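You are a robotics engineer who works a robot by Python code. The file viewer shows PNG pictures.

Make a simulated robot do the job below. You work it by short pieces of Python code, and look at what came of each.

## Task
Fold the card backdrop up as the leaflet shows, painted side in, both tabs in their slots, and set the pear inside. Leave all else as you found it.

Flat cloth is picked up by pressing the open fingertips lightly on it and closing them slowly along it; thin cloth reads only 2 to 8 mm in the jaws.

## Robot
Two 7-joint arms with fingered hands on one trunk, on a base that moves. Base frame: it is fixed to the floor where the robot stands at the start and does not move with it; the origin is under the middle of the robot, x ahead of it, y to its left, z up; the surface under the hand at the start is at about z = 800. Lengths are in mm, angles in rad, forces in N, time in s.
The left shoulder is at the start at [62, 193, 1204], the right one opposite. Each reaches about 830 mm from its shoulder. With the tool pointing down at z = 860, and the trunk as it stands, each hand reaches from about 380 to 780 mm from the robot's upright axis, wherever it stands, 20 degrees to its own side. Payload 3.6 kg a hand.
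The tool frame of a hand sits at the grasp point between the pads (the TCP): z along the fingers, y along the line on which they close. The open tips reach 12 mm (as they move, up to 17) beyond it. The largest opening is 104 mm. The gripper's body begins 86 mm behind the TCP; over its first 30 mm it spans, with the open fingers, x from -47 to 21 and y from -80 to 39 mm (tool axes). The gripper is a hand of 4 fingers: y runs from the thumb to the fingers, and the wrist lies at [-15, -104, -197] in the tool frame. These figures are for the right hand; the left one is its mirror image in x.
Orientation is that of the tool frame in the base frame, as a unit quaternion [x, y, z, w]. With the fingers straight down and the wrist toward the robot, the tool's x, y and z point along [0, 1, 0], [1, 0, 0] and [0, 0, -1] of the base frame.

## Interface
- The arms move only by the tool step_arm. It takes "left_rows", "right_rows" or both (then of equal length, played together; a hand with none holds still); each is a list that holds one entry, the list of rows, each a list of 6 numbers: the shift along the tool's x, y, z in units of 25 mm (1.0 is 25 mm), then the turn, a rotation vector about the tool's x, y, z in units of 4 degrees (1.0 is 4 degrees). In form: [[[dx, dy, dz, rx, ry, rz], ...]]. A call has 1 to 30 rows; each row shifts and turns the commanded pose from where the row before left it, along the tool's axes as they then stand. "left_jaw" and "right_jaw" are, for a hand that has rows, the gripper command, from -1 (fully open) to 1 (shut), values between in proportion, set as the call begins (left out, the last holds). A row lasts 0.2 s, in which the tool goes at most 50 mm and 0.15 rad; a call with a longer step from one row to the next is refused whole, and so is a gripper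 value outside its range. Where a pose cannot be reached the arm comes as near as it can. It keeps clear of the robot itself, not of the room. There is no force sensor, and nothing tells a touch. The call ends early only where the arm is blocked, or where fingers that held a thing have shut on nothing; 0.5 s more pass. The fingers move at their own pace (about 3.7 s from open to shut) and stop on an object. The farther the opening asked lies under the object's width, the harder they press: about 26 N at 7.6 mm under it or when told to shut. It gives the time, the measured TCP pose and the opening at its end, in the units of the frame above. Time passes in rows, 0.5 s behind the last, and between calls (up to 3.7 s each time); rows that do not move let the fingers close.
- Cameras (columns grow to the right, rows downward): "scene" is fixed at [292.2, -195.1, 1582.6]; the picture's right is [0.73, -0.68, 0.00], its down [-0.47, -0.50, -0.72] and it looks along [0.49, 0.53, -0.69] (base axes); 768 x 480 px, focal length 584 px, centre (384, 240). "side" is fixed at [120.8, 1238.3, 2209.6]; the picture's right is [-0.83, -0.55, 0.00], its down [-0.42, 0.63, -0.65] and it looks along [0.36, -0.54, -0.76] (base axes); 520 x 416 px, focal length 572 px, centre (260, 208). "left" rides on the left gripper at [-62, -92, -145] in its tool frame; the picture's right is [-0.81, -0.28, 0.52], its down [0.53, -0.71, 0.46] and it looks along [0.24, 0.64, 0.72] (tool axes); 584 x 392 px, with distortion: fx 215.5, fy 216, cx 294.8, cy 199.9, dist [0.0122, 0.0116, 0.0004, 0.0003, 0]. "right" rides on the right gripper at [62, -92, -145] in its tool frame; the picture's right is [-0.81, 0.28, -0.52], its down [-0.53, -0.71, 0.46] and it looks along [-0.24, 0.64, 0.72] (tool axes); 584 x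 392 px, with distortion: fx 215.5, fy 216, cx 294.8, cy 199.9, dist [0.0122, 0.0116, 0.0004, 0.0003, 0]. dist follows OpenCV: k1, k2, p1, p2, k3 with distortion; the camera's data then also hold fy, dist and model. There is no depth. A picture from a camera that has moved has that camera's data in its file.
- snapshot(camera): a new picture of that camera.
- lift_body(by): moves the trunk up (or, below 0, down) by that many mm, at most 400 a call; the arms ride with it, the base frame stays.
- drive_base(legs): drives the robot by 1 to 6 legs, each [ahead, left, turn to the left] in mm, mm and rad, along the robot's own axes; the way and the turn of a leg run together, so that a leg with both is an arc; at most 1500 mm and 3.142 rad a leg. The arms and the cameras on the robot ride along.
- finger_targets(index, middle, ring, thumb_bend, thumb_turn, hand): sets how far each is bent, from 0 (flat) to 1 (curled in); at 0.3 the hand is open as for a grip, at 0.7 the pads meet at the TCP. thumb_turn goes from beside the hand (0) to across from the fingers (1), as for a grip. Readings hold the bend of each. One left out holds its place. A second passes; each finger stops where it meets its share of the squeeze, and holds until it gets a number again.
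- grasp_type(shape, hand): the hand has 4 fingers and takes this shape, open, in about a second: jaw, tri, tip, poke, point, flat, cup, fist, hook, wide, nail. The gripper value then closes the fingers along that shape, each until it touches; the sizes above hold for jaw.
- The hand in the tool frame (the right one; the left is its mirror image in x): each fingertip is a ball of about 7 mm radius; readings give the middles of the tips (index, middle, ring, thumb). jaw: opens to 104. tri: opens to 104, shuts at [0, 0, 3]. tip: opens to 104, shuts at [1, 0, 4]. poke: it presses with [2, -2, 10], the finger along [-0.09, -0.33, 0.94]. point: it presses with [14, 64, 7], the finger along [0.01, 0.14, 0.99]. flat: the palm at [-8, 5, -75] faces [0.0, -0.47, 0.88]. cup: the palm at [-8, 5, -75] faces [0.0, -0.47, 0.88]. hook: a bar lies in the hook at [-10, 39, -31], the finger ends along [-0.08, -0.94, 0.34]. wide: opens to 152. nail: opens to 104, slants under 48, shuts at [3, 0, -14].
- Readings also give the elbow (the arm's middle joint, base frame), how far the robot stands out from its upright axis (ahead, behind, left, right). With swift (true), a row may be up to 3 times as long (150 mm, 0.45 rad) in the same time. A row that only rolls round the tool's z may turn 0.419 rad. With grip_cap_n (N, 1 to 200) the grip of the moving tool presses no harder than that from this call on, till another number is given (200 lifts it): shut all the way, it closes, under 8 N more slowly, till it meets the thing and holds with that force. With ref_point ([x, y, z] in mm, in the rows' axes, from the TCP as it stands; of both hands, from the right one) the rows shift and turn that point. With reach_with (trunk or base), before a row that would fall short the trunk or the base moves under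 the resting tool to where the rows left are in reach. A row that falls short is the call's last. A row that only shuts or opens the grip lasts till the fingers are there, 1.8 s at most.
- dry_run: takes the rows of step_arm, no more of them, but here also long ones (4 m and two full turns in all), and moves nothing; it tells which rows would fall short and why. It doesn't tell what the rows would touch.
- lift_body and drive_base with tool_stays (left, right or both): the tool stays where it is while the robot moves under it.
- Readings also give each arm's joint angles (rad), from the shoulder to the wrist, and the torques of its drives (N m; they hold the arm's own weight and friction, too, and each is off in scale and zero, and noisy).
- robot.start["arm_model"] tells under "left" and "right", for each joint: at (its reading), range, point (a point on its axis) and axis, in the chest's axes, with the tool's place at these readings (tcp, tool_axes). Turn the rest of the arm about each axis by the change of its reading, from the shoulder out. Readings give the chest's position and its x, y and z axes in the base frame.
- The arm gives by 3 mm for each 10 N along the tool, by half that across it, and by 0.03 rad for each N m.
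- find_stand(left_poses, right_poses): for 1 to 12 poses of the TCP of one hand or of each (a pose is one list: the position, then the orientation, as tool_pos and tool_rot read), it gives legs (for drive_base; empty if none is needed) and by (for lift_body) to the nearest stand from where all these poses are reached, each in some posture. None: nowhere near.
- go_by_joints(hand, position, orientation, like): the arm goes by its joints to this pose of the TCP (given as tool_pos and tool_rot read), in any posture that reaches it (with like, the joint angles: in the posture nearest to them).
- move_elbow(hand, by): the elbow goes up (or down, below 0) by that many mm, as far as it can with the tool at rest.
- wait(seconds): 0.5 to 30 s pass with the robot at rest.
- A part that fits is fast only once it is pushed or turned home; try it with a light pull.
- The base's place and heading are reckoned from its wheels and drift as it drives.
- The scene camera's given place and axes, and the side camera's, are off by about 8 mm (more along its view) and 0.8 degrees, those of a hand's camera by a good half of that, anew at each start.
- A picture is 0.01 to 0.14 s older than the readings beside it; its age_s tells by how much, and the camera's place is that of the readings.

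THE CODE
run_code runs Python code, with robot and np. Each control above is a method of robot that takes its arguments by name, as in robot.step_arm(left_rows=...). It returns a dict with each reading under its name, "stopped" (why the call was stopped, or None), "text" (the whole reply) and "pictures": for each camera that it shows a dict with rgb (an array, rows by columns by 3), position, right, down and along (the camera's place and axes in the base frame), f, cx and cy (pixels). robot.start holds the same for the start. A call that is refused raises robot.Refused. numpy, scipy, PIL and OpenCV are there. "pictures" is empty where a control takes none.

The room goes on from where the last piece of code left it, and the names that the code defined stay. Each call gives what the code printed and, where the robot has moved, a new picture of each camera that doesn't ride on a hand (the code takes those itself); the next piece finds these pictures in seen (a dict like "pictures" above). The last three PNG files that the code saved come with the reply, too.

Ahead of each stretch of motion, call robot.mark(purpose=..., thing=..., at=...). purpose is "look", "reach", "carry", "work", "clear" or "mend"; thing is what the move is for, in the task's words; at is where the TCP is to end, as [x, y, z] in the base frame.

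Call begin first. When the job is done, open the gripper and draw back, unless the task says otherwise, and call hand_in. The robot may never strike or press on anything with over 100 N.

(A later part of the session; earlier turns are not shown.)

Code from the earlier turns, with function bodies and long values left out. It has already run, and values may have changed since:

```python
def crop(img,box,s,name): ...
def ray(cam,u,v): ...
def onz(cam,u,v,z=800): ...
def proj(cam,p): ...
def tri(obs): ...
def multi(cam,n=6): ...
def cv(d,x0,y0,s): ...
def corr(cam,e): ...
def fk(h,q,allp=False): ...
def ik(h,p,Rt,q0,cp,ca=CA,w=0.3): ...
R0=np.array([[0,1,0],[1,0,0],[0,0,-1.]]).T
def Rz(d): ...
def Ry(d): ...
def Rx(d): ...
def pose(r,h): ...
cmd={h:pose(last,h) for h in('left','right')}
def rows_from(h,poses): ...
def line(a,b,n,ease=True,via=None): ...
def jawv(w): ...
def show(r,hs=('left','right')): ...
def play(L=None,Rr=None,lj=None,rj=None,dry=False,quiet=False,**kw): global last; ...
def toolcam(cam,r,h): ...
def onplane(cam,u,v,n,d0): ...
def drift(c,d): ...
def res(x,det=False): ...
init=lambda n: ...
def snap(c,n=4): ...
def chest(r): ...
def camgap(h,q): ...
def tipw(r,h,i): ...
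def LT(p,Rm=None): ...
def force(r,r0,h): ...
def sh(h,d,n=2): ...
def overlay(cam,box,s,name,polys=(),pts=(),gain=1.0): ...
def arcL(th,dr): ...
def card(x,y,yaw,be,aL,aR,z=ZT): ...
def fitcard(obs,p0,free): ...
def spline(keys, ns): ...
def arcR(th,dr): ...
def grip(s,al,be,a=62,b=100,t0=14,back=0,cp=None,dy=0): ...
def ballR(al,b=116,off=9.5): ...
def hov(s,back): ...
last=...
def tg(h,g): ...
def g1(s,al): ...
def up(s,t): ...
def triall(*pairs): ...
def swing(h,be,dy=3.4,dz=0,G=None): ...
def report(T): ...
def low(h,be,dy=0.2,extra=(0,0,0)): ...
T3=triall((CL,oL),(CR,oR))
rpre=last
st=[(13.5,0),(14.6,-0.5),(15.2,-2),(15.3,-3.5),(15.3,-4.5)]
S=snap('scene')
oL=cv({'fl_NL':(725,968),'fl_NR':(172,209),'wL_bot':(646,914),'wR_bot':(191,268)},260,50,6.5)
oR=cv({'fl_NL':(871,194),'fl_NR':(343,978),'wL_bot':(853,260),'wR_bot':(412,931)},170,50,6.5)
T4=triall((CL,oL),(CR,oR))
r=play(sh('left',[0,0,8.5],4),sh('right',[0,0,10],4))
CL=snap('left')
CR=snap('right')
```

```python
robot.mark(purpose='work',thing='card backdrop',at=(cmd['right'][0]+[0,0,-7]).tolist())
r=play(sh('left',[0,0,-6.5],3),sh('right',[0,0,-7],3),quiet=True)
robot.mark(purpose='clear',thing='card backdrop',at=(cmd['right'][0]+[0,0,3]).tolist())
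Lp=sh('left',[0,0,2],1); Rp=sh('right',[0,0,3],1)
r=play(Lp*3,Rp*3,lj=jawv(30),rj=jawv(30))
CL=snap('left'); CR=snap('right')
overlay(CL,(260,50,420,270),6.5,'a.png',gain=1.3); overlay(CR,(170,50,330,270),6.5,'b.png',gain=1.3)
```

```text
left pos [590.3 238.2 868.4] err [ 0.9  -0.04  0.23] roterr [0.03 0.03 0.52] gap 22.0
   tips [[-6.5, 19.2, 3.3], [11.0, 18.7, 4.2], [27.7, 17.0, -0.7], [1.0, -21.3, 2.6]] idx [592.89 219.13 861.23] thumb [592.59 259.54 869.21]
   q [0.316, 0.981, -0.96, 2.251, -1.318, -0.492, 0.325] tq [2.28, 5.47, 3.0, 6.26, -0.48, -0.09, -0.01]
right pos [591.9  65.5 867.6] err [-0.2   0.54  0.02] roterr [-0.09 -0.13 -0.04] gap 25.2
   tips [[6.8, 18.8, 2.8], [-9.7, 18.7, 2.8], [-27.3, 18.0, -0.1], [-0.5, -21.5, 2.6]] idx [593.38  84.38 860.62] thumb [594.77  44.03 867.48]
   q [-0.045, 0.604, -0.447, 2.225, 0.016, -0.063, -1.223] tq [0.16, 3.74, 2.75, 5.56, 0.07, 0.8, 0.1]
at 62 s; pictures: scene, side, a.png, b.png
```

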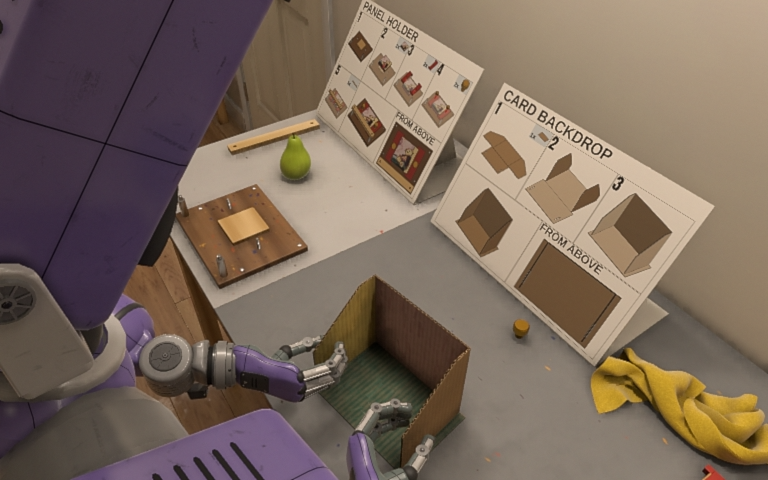

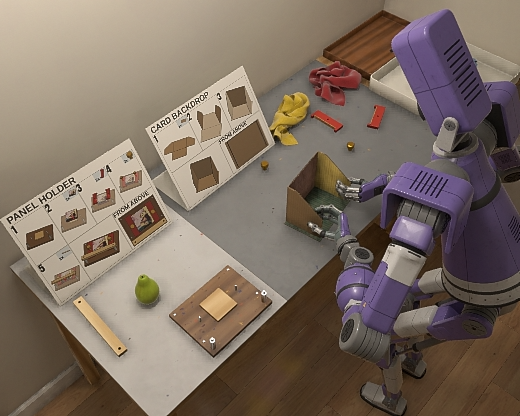

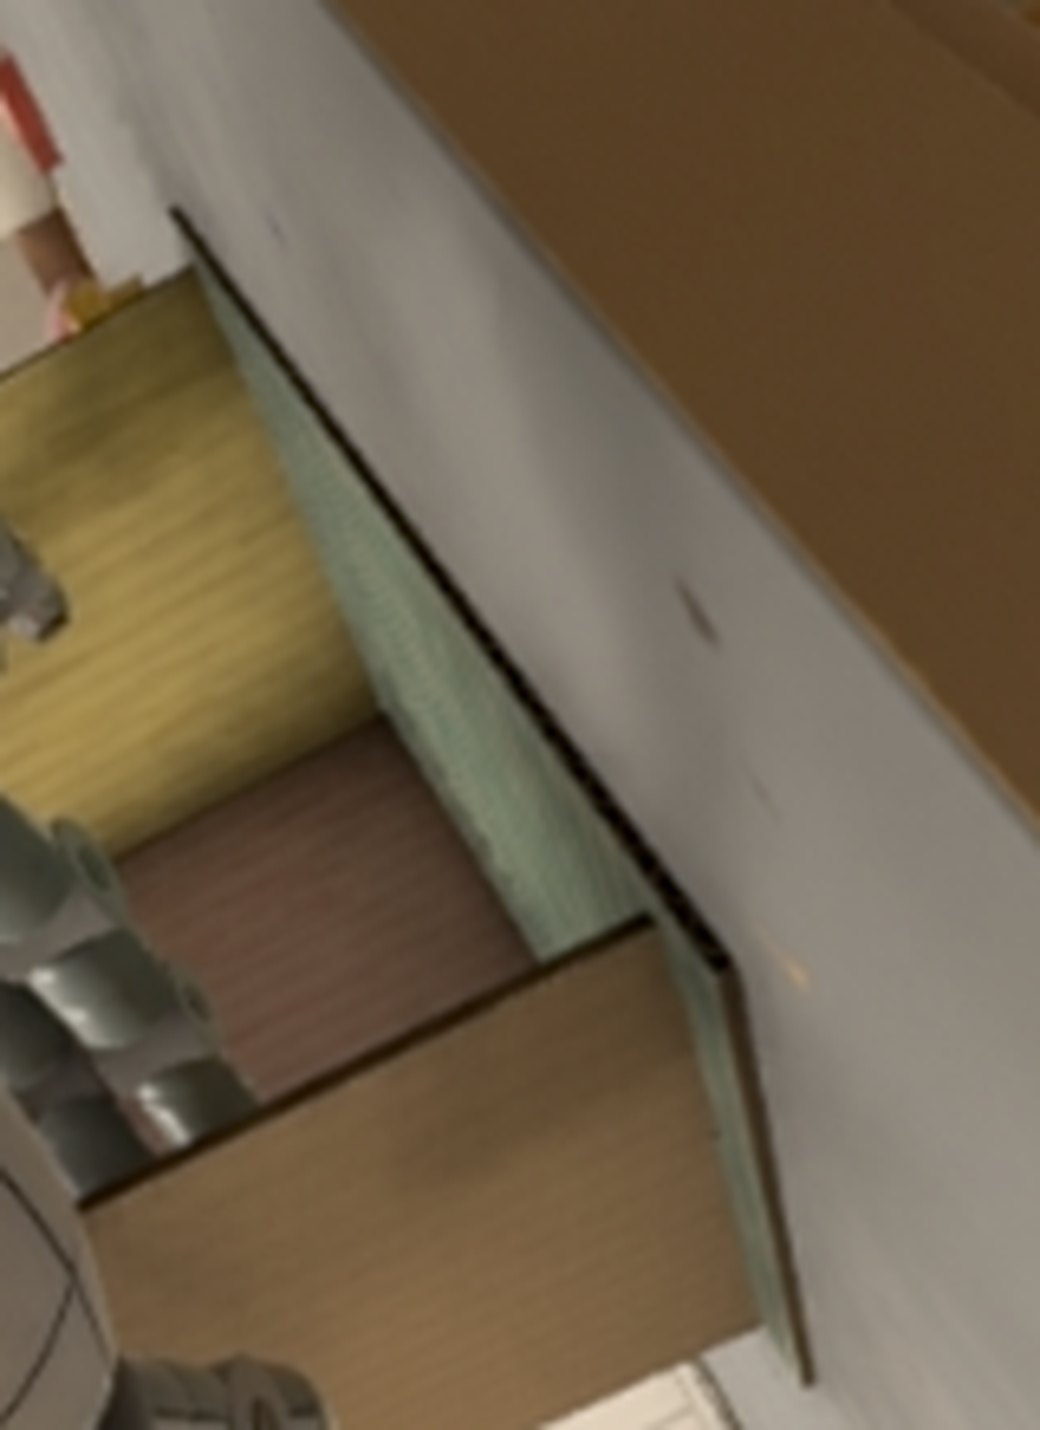

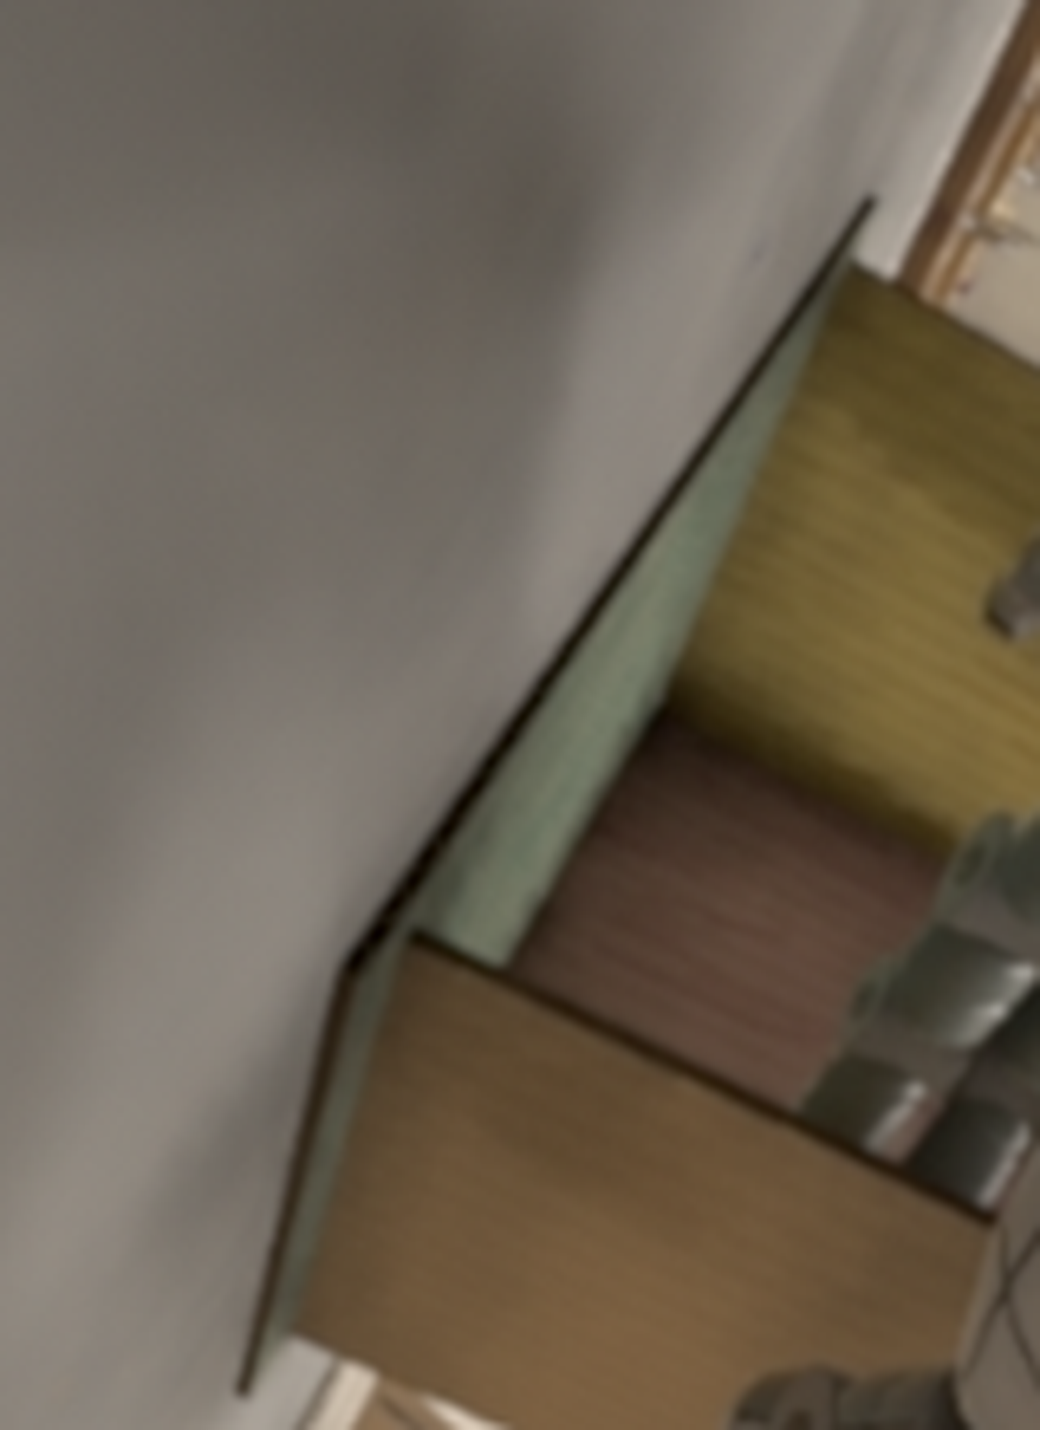

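```python
S=snap('scene',6); D=snap('side',6)
overlay(S,(265,120,325,195),14,'a.png'); overlay(D,(122,262,172,317),16,'b.png'); overlay(CR,(0,0,584,392),2.2,'c.png')
```

```text
at 62 s; pictures: a.png, b.png, c.png
```

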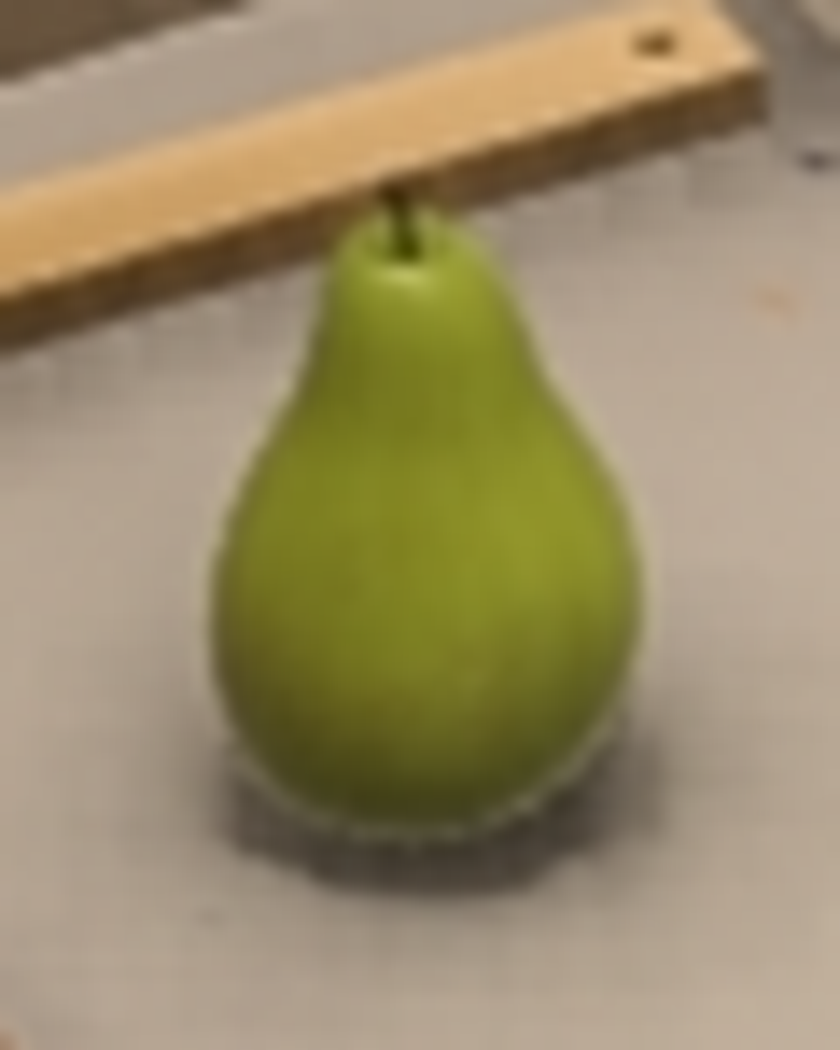

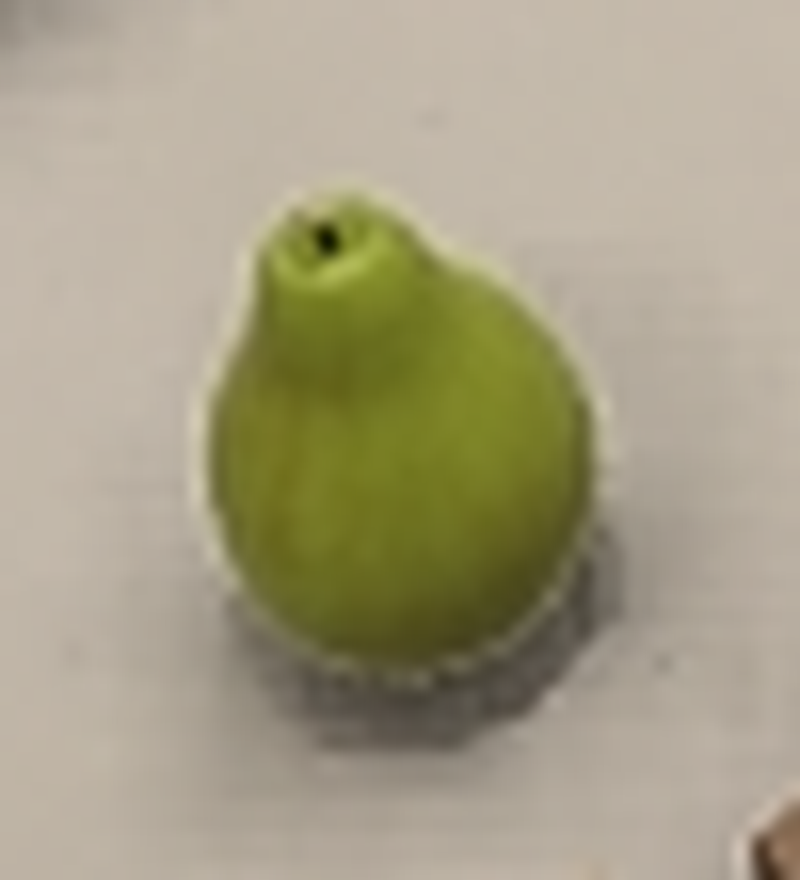

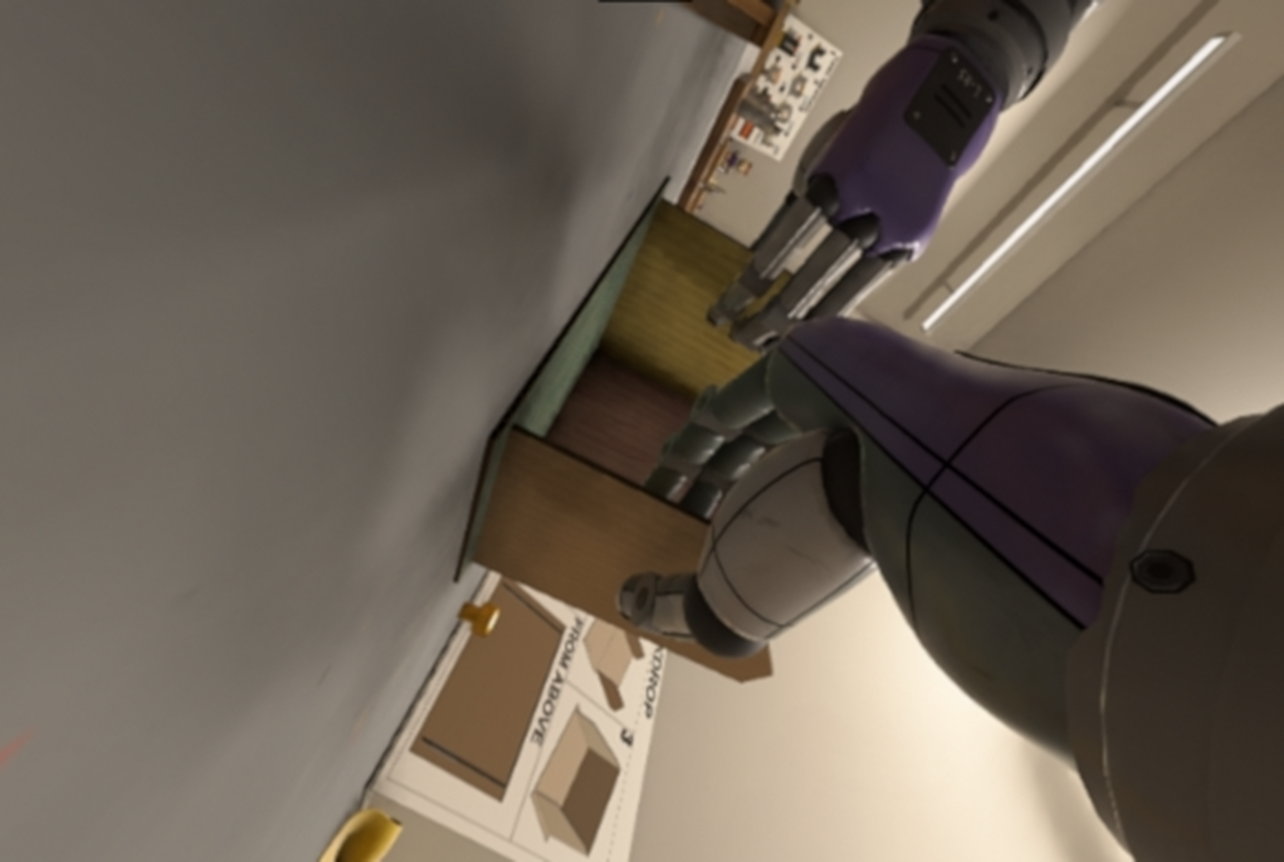

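```python
PC,e=tri([(S,265+426/14,120+615/14),(D,122+402/16,262+475/16)]); print(PC,e)
print('top',tri([(S,265+406/14,120+245/14),(D,122+327/16,262+240/16)]))
print('dia',430/14/584*((PC-S['position'])@S['along']),388/16/571.5*((PC-D['position'])@D['along']))
print('posts',tri([(S,120+494/5,100+785/5),(D,263.8,292.5)]),tri([(S,120+303/5,100+485/5),(D,212.5,339.5)]))
print('leaflet2',onz(S,317,115),onz(S,415,204))
def PG(yaw,pitch): return Rz(yaw)@Ry(-(90-pitch))@Rz(-90)@R0
cp,ca=chest(last); q0=np.array(last['left_joint angles'])
for pitch in(35,45,55):
    for yaw in(50,65,80):
        q,e=ik('left',PC,PG(yaw,pitch),np.array([1,0.6,-0.6,1,0,-0.5,-1.]),cp,ca); ps=fk('left',q,True)[2]
        print(pitch,yaw,q,round(e,1),ca@ps[3]+cp,ca@ps[5]+cp)
    q,e=ik('left',[620,152,836],PG(0,pitch),q0,cp,ca); print('  place',q,round(e,1))
```

```text
[864.38 695.72 830.46] [array([-0.2,  0.2]), array([-0.2, -0.2])]
top (array([868.32, 693.91, 898.25]), [array([ 0., -0.]), array([0., 0.])])
dia 66.91984326234214 68.21062247384926
posts (array([578.77, 531.22, 860.53]), [array([ 0.2, -0.1]), array([0.1, 0.1])]) (array([610.91, 723.23, 862.03]), [array([-0.2,  0.2]), array([-0.2, -0.2])])
leaflet2 [1054.22  862.3   800.  ] [986.58 448.16 800.  ]
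35 50 [ 1.01  0.75 -0.32  0.84  1.26 -0.35 -1.68] 0.0 [ 423.7   542.99 1022.66] [685.97 645.62 955.87]
35 65 [ 1.    0.67 -0.27  0.92  0.3  -0.41 -0.71] 0.0 [ 431.2   523.26 1008.22] [705.   601.17 955.87]
35 80 [ 1.07  0.51 -0.14  0.85 -0.24 -0.58 -0.32] 0.0 [ 459.89  484.69 1000.53] [734.89 563.15 955.87]
  place [ 0.91  0.78 -1.35  2.22 -0.24 -0.75 -0.15] 0.0
45 50 [ 1.12  0.69 -0.17  0.7   1.19 -0.6  -1.71] 0.0 [ 449.4   532.33 1034.23] [701.46 664.09 980.53]
45 65 [ 1.09  0.7  -0.3   0.84  0.64 -0.51 -0.92] 0.0 [ 445.11  530.06 1027.4 ] [715.19 623.01 980.53]
45 80 [ 1.13  0.57 -0.19  0.82  0.1  -0.63 -0.46] 0.0 [ 465.7   499.48 1017.94] [739.08 586.89 980.53]
  place [ 1.05  0.78 -1.38  2.23  0.07 -0.79 -0.18] 0.0
55 50 [ 1.39  0.63 -0.01  0.32  1.08 -0.77 -1.88] 0.0 [ 496.79  519.76 1082.54] [ 719.47  685.54 1000.63]
55 65 [ 1.21  0.64 -0.16  0.66  0.8  -0.67 -1.18] 0.0 [ 471.45  519.98 1044.97] [ 727.03  648.4  1000.63]
55 80 [ 1.22  0.6  -0.2   0.71  0.38 -0.68 -0.62] 0.0 [ 477.7   507.72 1039.28] [ 743.94  614.48 1000.63]
  place [ 1.14  0.77 -1.36  2.2   0.39 -0.82 -0.25] 0.0
at 62 s; pictures: none, as the robot has not moved
```

```python
GP=PG(68,45); pre=(PC-GP[:,2]*80,GP)
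def PR(yaw,pitch): return Rz(yaw)@Ry(-(90-pitch))@Rz(90)@R0
Lk=[cmd['left'],(np.array([536,241,908.]),PG(2,12)),(np.array([585,375,960.]),PG(22,30)),(np.array([730,530,955.]),PG(48,42)),pre]
Rk=[cmd['right'],(np.array([536,62,908.]),PR(0,12)),(np.array([548,-20,935.]),PR(-8,20)),(np.array([585,-85,945.]),PR(-15,30))]
Lp=spline(Lk,[4,5,6,6]); Rp=spline(Rk,[4,4,4]); Rp+=Rp[-1:]*(len(Lp)-len(Rp))
for h,pp in(('left',Lp),('right',Rp)):
    rw=np.array(rows_from(h,pp)); print(np.linalg.norm(rw[:,:3],axis=1).max()*25,np.radians(np.linalg.norm(rw[:,3:],axis=1).max()*4))
r=play(Lp,Rp,dry=True)
if 'every row is in reach' in r['text']:
    robot.mark(purpose='clear',thing='card backdrop',at=Lp[3][0].tolist())
    r=play(Lp[:4],Rp[:4],lj=-1,quiet=True); print(r['stopped'])
    if not r['stopped']:
        robot.mark(purpose='reach',thing='pear',at=pre[0].tolist())
        r=play(Lp[4:],Rp[4:],lj=-1,rj=-1); print(r['chest position'])
    CL=snap('left'); overlay(CL,(150,60,484,392),3.6,'a.png',pts=[PC])
```

```text
38.576762728681096 0.09370958906325906
27.664233063976333 0.05323889374107516
left hand would fall short: row 5, 6, 7, 8, 9 (row 5: joint 4 at its end (1 is at the shoulder); short by 10.0 mm and 0.052 rad; another posture of the arm reaches the last pose; with reach_with the robot looks for a place from which the rows are in reach)
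right hand would fall short: row 6, 7, 8, 9, 10, 11, 12 (row 6: joint 4 at its end (1 is at the shoulder); short by 21.0 mm and 0.052 rad; the last pose is in reach with the trunk moved by 50.0 mm; with reach_with the robot looks for a place from which the rows are in reach)
left fingertips at the last pose, as now bent (base frame): [[861.0, 635.0, 880.0], [866.0, 646.0, 892.0], [868.0, 655.0, 907.0], [822.0, 656.0, 885.0]]
right fingertips at the last pose, as now bent (base frame): [[591.0, -65.0, 938.0], [598.0, -67.0, 953.0], [603.0, -68.0, 968.0], [581.0, -108.0, 943.0]]
at 62 s; pictures: scene, side
```

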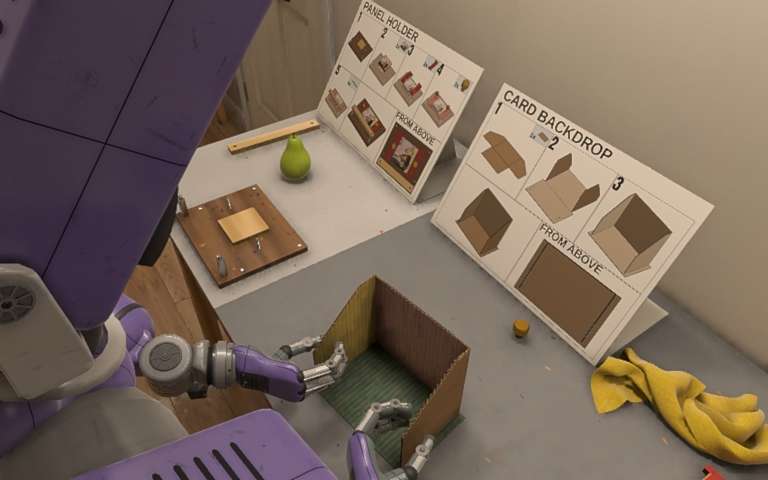

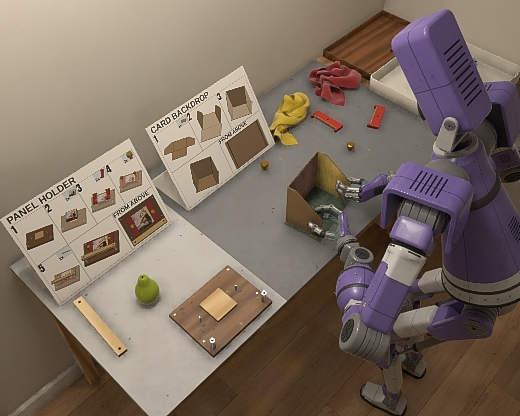

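```python
Lk=[cmd['left'],(np.array([536,241,884.]),PG(1,7)),(np.array([572,365,908.]),PG(3,12)),(np.array([710,495,945.]),PG(33,31)),pre]
Rk=[cmd['right'],(np.array([536,62,884.]),PR(1,7)),(np.array([548,-25,892.]),PR(1,8)),(np.array([580,-85,900.]),PR(0,10))]
Lp=spline(Lk,[4,4,6,6]); Rp=spline(Rk,[4,4,4]); Rp+=Rp[-1:]*(len(Lp)-len(Rp))
for h,pp in(('left',Lp),('right',Rp)):
    rw=np.array(rows_from(h,pp)); print(np.linalg.norm(rw[:,:3],axis=1).max()*25,np.radians(np.linalg.norm(rw[:,3:],axis=1).max()*4))
print([p[0].round() for p in Lp[:10]])
r=play(Lp,Rp,dry=True)
if 'every row is in reach' in r['text']:
    robot.mark(purpose='clear',thing='card backdrop',at=Lp[3][0].tolist())
    r=play(Lp[:4],Rp[:4],quiet=True); print(r['stopped'])
    if not r['stopped']:
        robot.mark(purpose='reach',thing='pear',at=pre[0].tolist())
        r=play(Lp[4:],Rp[4:],lj=-1,rj=-1); print(r['chest position'])
    CL=snap('left'); overlay(CL,(150,60,484,392),3.6,'a.png',pts=[PC])
```

```text
45.68209958003292 0.10941654330699423
28.665434572079295 0.010514165767060652
[array([581., 238., 870.]), array([563., 239., 874.]), array([544., 240., 879.]), array([536., 241., 884.]), array([539., 256., 889.]), array([548., 291., 895.]), array([559., 331., 902.]), array([572., 365., 908.]), array([588., 389., 915.]), array([609., 411., 923.])]
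every row is in reach
left fingertips at the last pose, as now bent (base frame): [[861.0, 636.0, 880.0], [866.0, 647.0, 892.0], [868.0, 656.0, 907.0], [822.0, 656.0, 886.0]]
right fingertips at the last pose, as now bent (base frame): [[583.0, -64.0, 893.0], [585.0, -64.0, 910.0], [585.0, -64.0, 926.0], [583.0, -108.0, 899.0]]
None
left pos [845.1 645.1 889.4] err [1.91 1.83 2.37] roterr [-0.06  0.02  0.48] gap 98.2
   tips [[-6.3, 58.6, 2.8], [10.1, 59.0, 3.5], [28.4, 60.3, 1.6], [-0.4, -60.2, 0.6]] idx [898.7  621.29 882.98] thumb [789.15 667.32 888.69]
   q [1.086, 0.942, -0.642, 1.312, 0.438, -0.749, -0.227] tq [12.18, 9.33, 7.24, 3.42, -0.44, 0.61, -0.01]
right pos [578.6 -84.2 899.7] err [-1.4  0.8 -0.3] roterr [-0.09 -0.34 -0.07] gap 102.0
   tips [[6.6, 58.4, 3.4], [-11.2, 58.9, 3.6], [-27.2, 60.5, -0.4], [0.0, -60.5, 2.3]] idx [580.92 -25.81 892.53] thumb [ 580.79 -144.7   899.41]
   q [-0.461, 0.972, 0.072, 2.246, 0.229, 0.253, -1.065] tq [0.0, 6.5, 4.72, 3.75, 0.19, 0.77, 0.17]
[255.5, 143.9, 1212.8]
at 67 s; pictures: scene, side, a.png
```

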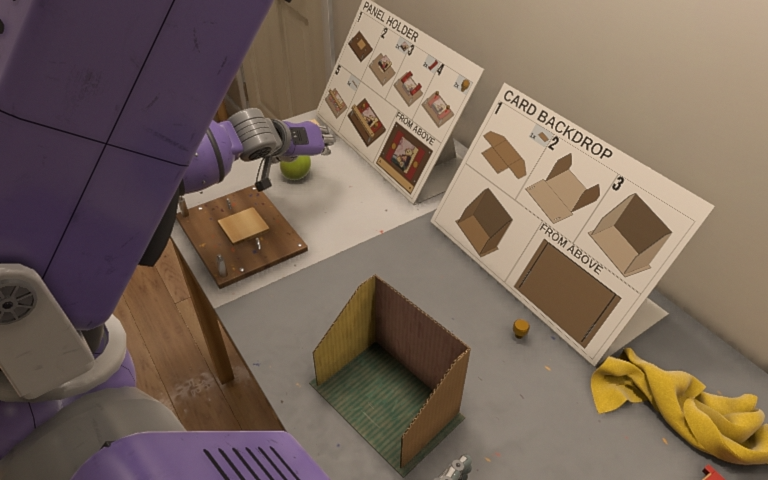

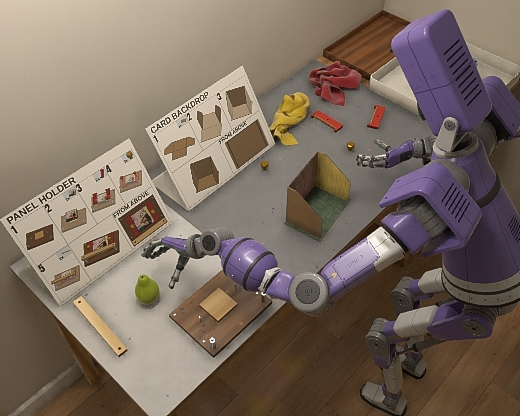

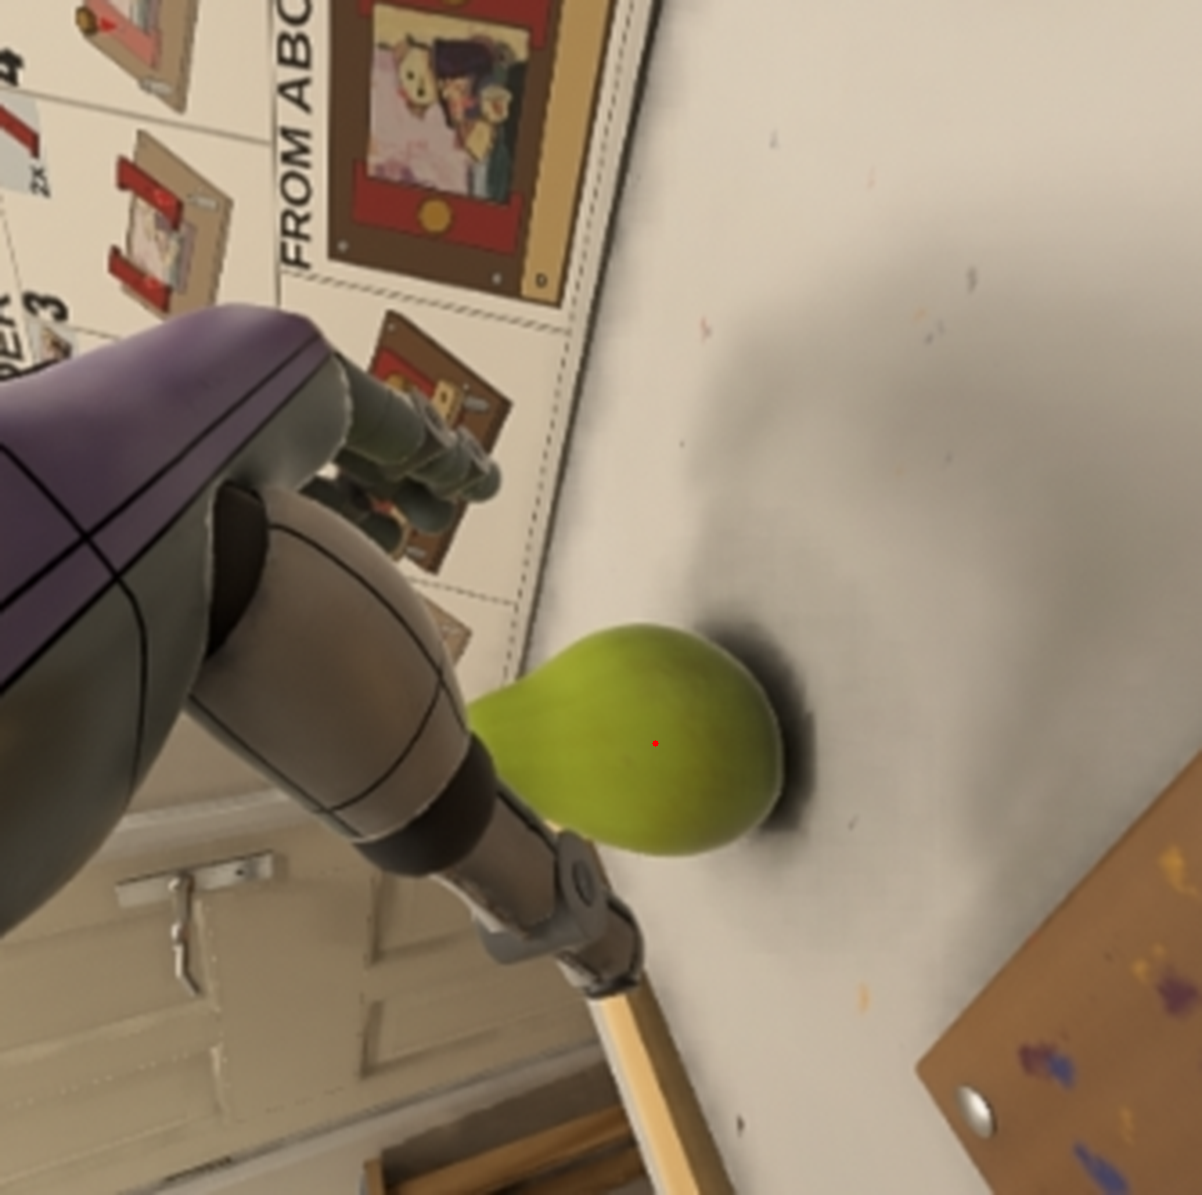

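```python
PC2,e=tri([(S,265+426/14,120+615/14),(D,122+402/16,262+475/16),(CL,150+660/3.6,60+738/3.6),(CL,150+660/3.6,60+738/3.6)]); print(PC2,e)
gp=(PC2+[0,0,2]-GP@np.array([3,-1,2.])-np.array([1.5,1.5,1.5]),GP)
robot.mark(purpose='reach',thing='pear',at=gp[0].tolist())
r=play(line(cmd['left'],gp,6),lj=jawv(88),quiet=True); show(r,['left'])
if not r['stopped']:
    r=play([gp]*3,lj=1,grip_cap_n=15,quiet=True); show(r,['left']); print(r['left_bend'])
CL=snap('left'); overlay(CL,(150,60,484,392),3.6,'a.png',pts=[PC2],gain=1.3)
```

```text
[864.96 695.27 829.15] [array([0.2, 0.7]), array([-0.1, -0.2]), array([-0.4,  0.4]), array([-0.4,  0.4])]
left pos [861.1 692.2 830.7] err [-1.96  2.08  1.75] roterr [-0.05 -0.11  0.33] gap 87.9
   tips [[-5.8, 51.0, 3.8], [10.7, 51.1, 4.6], [28.3, 51.9, 0.7], [0.5, -52.5, 2.9]] idx [907.99 672.05 824.02] thumb [813.2  713.82 828.89]
   q [1.173, 0.822, -0.712, 0.883, 0.564, -0.459, -0.442] tq [13.75, 8.5, 5.03, 3.06, -0.2, 0.81, -0.03]
left pos [861.6 692.6 828.6] err [-1.46  2.48 -0.35] roterr [-0.14  0.02  0.29] gap 55.3
   tips [[-5.6, 35.2, 4.0], [10.2, 37.4, 5.1], [26.7, 33.8, 0.1], [-0.6, -34.4, 2.7]] idx [893.88 678.51 821.84] thumb [830.19 706.7  826.24]
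   q [1.175, 0.82, -0.714, 0.881, 0.564, -0.459, -0.442] tq [14.36, 8.64, 5.28, 3.39, -0.19, 0.82, -0.05]
[0.48, 0.47, 0.51, 0.5, 1.0]
at 71 s; pictures: scene, side, a.png
```

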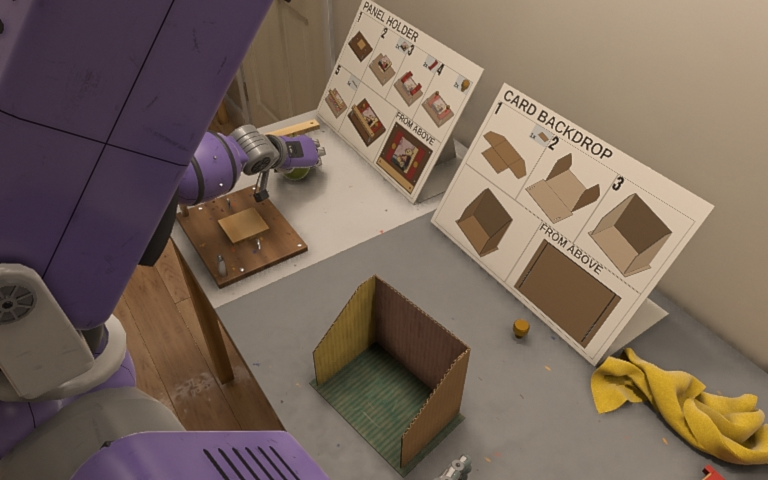

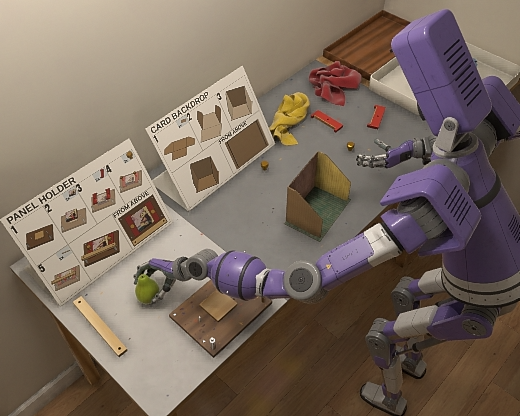

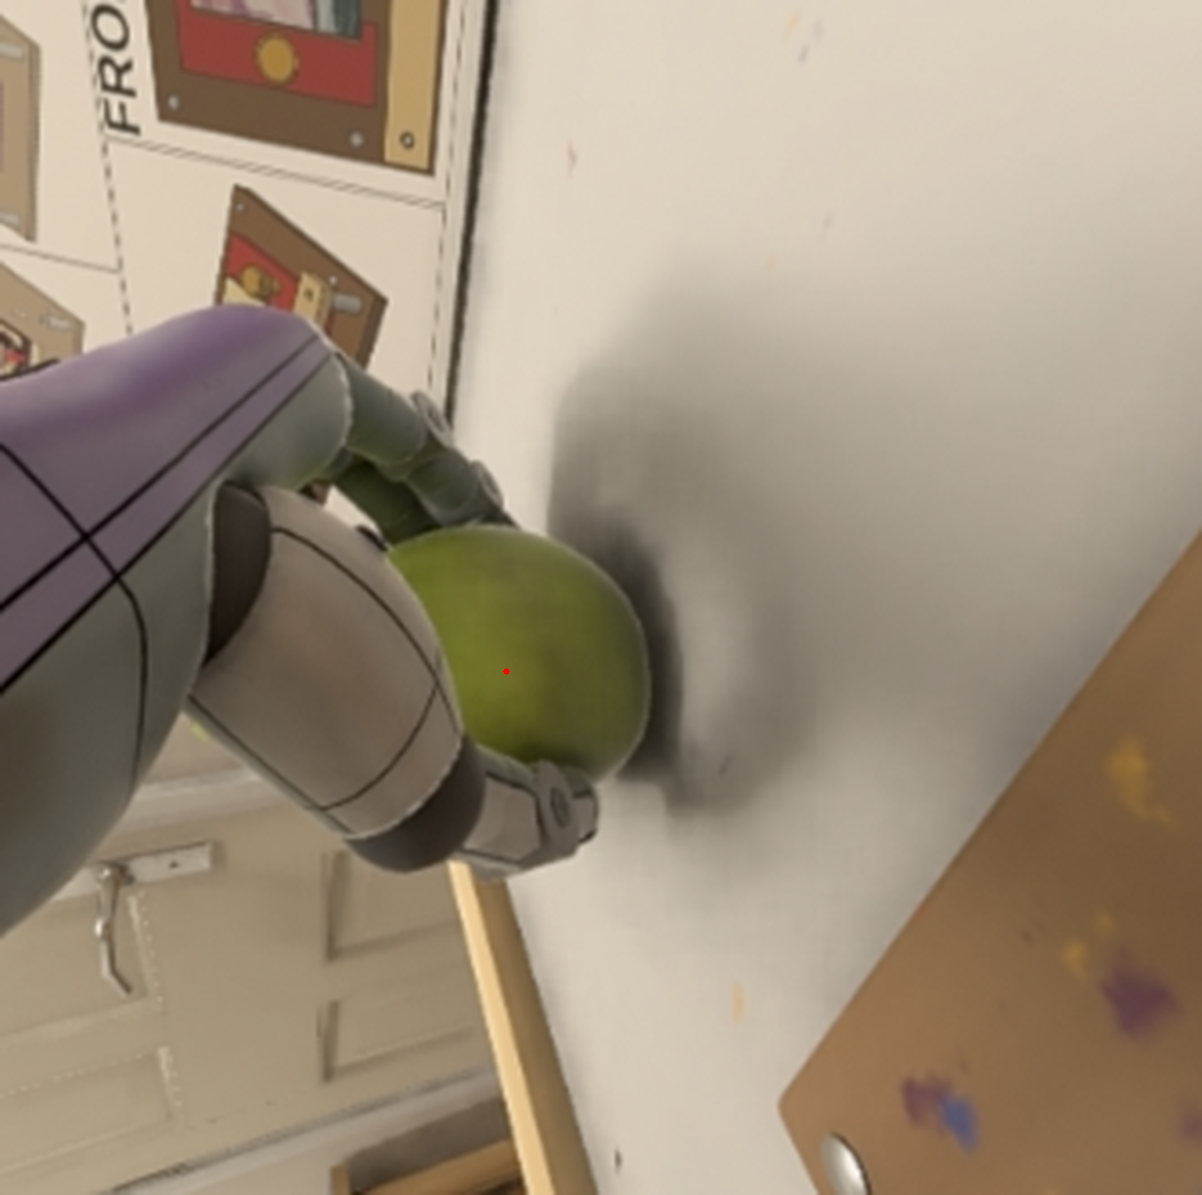

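```python
D=snap('side',6); S=snap('scene',4)
overlay(D,(122,252,182,317),16,'b.png',pts=[PC2,[868.3,693.9,898.3]]); overlay(S,(265,120,335,195),14,'c.png',pts=[PC2])
cp,ca=chest(last)
for p,yaw in(([700,400,990],25),([640,290,995],10),([620,240,990],0),([610,200,980],-5),([612,160,940],-8),([616,152,880],-8),([616,152,832],-8),([575,158,880],-8),([560,158,900],-8),([600,158,960],-8)):
    q,e=ik('left',p,PG(yaw,45),np.array([1.05,0.9,-1.2,2.2,0.2,-0.8,-0.2]),cp,ca); print(p,yaw,q,round(e,1))
```

```text
[700, 400, 990] 25 [ 1.24  1.43 -1.01  2.33  0.71 -0.69 -0.2 ] 0.0
[640, 290, 995] 10 [ 0.81  1.11 -0.5   2.49  0.86 -0.97 -0.54] 12.6
[620, 240, 990] 0 [ 0.84  0.96 -0.54  2.49  0.94 -1.04 -0.72] 16.2
[610, 200, 980] -5 [ 0.86  0.82 -0.62  2.49  0.86 -1.12 -0.76] 13.9
[612, 160, 940] -8 [ 1.25  0.9  -1.26  2.45  0.52 -0.88 -0.38] 0.0
[616, 152, 880] -8 [ 1.15  0.86 -1.34  2.32  0.36 -0.75 -0.38] 0.0
[616, 152, 832] -8 [ 1.07  0.83 -1.38  2.2   0.24 -0.64 -0.38] 0.0
[575, 158, 880] -8 [ 1.04  0.9  -1.34  2.44  0.23 -0.81 -0.34] 0.0
[560, 158, 900] -8 [ 0.76  0.83 -1.    2.49  0.39 -0.91 -0.62] 8.3
[600, 158, 960] -8 [ 0.95  0.76 -0.87  2.49  0.67 -1.09 -0.64] 6.6
at 71 s; pictures: b.png, c.png
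```

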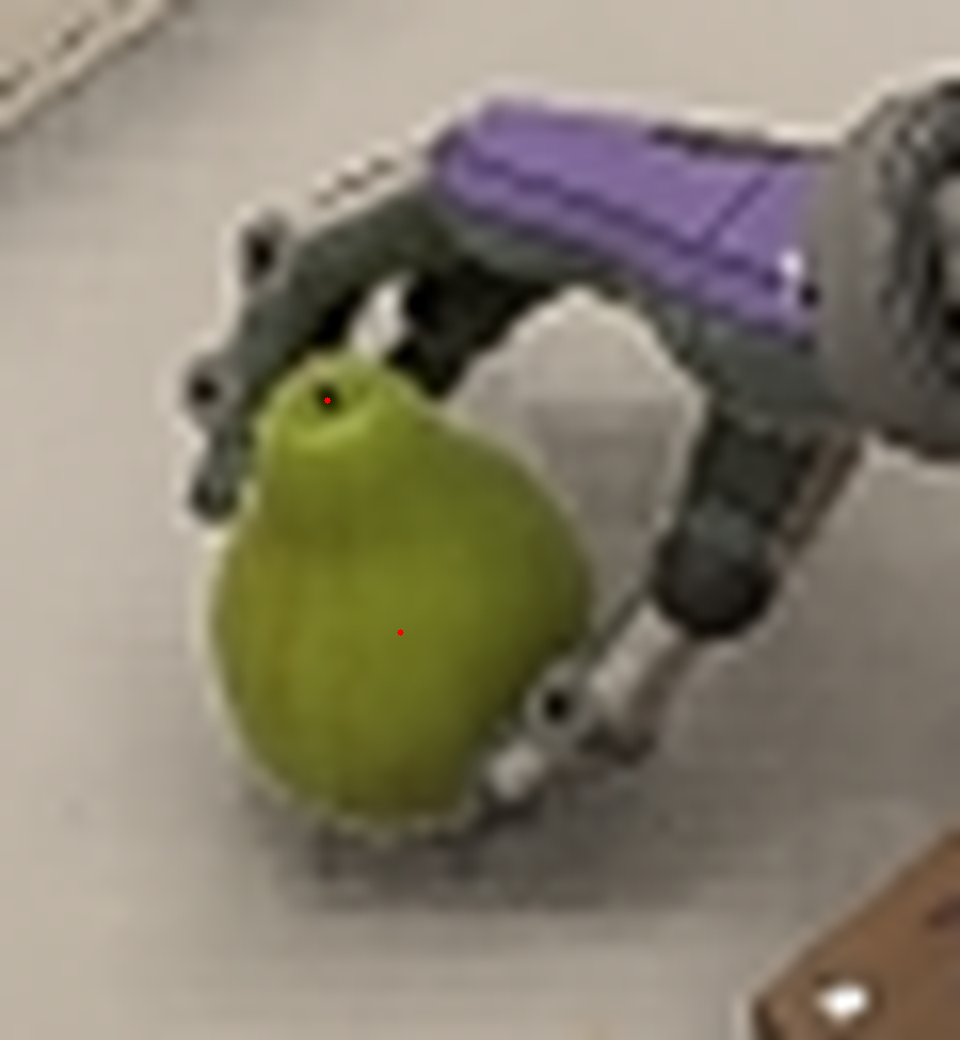

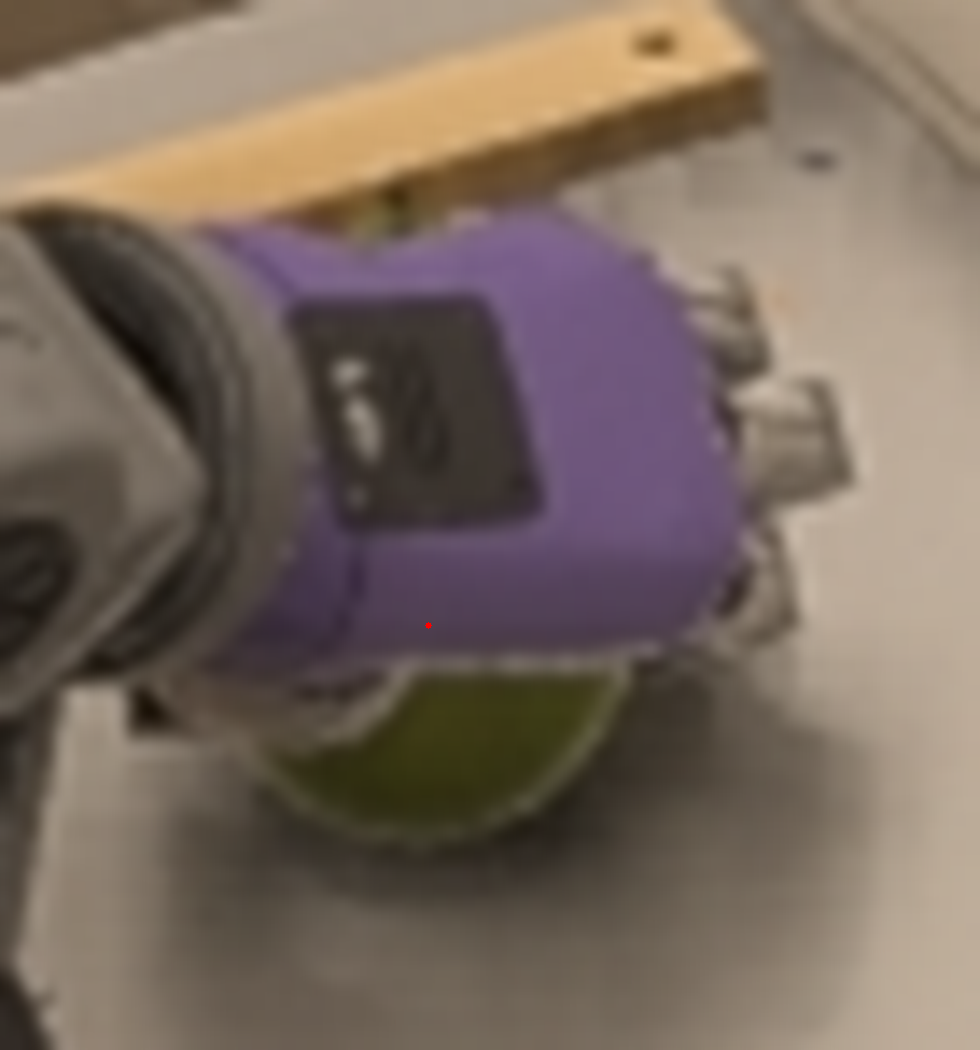

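```python
rgrip=last; CLg=CL
K=[cmd['left'],(cmd['left'][0]+[-8,-12,45],PG(67,45))]
K2=[K[1],(np.array([790,520,965.]),PG(45,45)),(np.array([700,290,1012.]),PG(14,45)),(np.array([650,175,1005.]),PG(4,45)),(np.array([622,151,945.]),PG(4,45)),(np.array([618,151,846.]),PG(5,45))]
Lp=spline([K[0]]+K2,[4,6,7,4,4,5])
rw=np.array(rows_from('left',Lp)); print(len(Lp),np.linalg.norm(rw[:,:3],axis=1).max()*25,np.radians(np.linalg.norm(rw[:,3:],axis=1).max()*4))
r=play(Lp,dry=True)
if 'every row is in reach' in r['text']:
    robot.mark(purpose='carry',thing='pear',at=[618,151,831])
    r=play(Lp,quiet=True); show(r,['left']); print(r['chest position'])
    CL=snap('left'); overlay(CL,(150,60,484,392),3.6,'a.png',gain=1.3)
    S=snap('scene'); overlay(S,(260,240,500,480),5,'c.png',gain=1.3)
```

```text
30 38.87652028302155 0.07729315258832044
every row is in reach
left fingertips at the last pose, as now bent (base frame): [[621.0, 117.0, 839.0], [633.0, 115.0, 851.0], [641.0, 121.0, 865.0], [618.0, 186.0, 844.0]]
left pos [619.7 151.7 845.9] err [ 1.7  0.7 -0.1] roterr [0.32 0.05 0.22] gap 53.9
   tips [[-5.6, 35.2, 4.0], [10.2, 37.4, 5.1], [27.3, 31.7, -0.2], [1.3, -34.0, 3.3]] idx [621.77 116.58 838.92] thumb [619.84 185.86 844.67]
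   q [0.843, 0.695, -1.155, 2.265, 0.066, -0.939, -0.309] tq [8.23, 1.46, 4.9, 6.53, -0.53, 0.81, -0.09]
[255.5, 143.1, 1212.5]
at 78 s; pictures: scene, side, a.png, c.png
```

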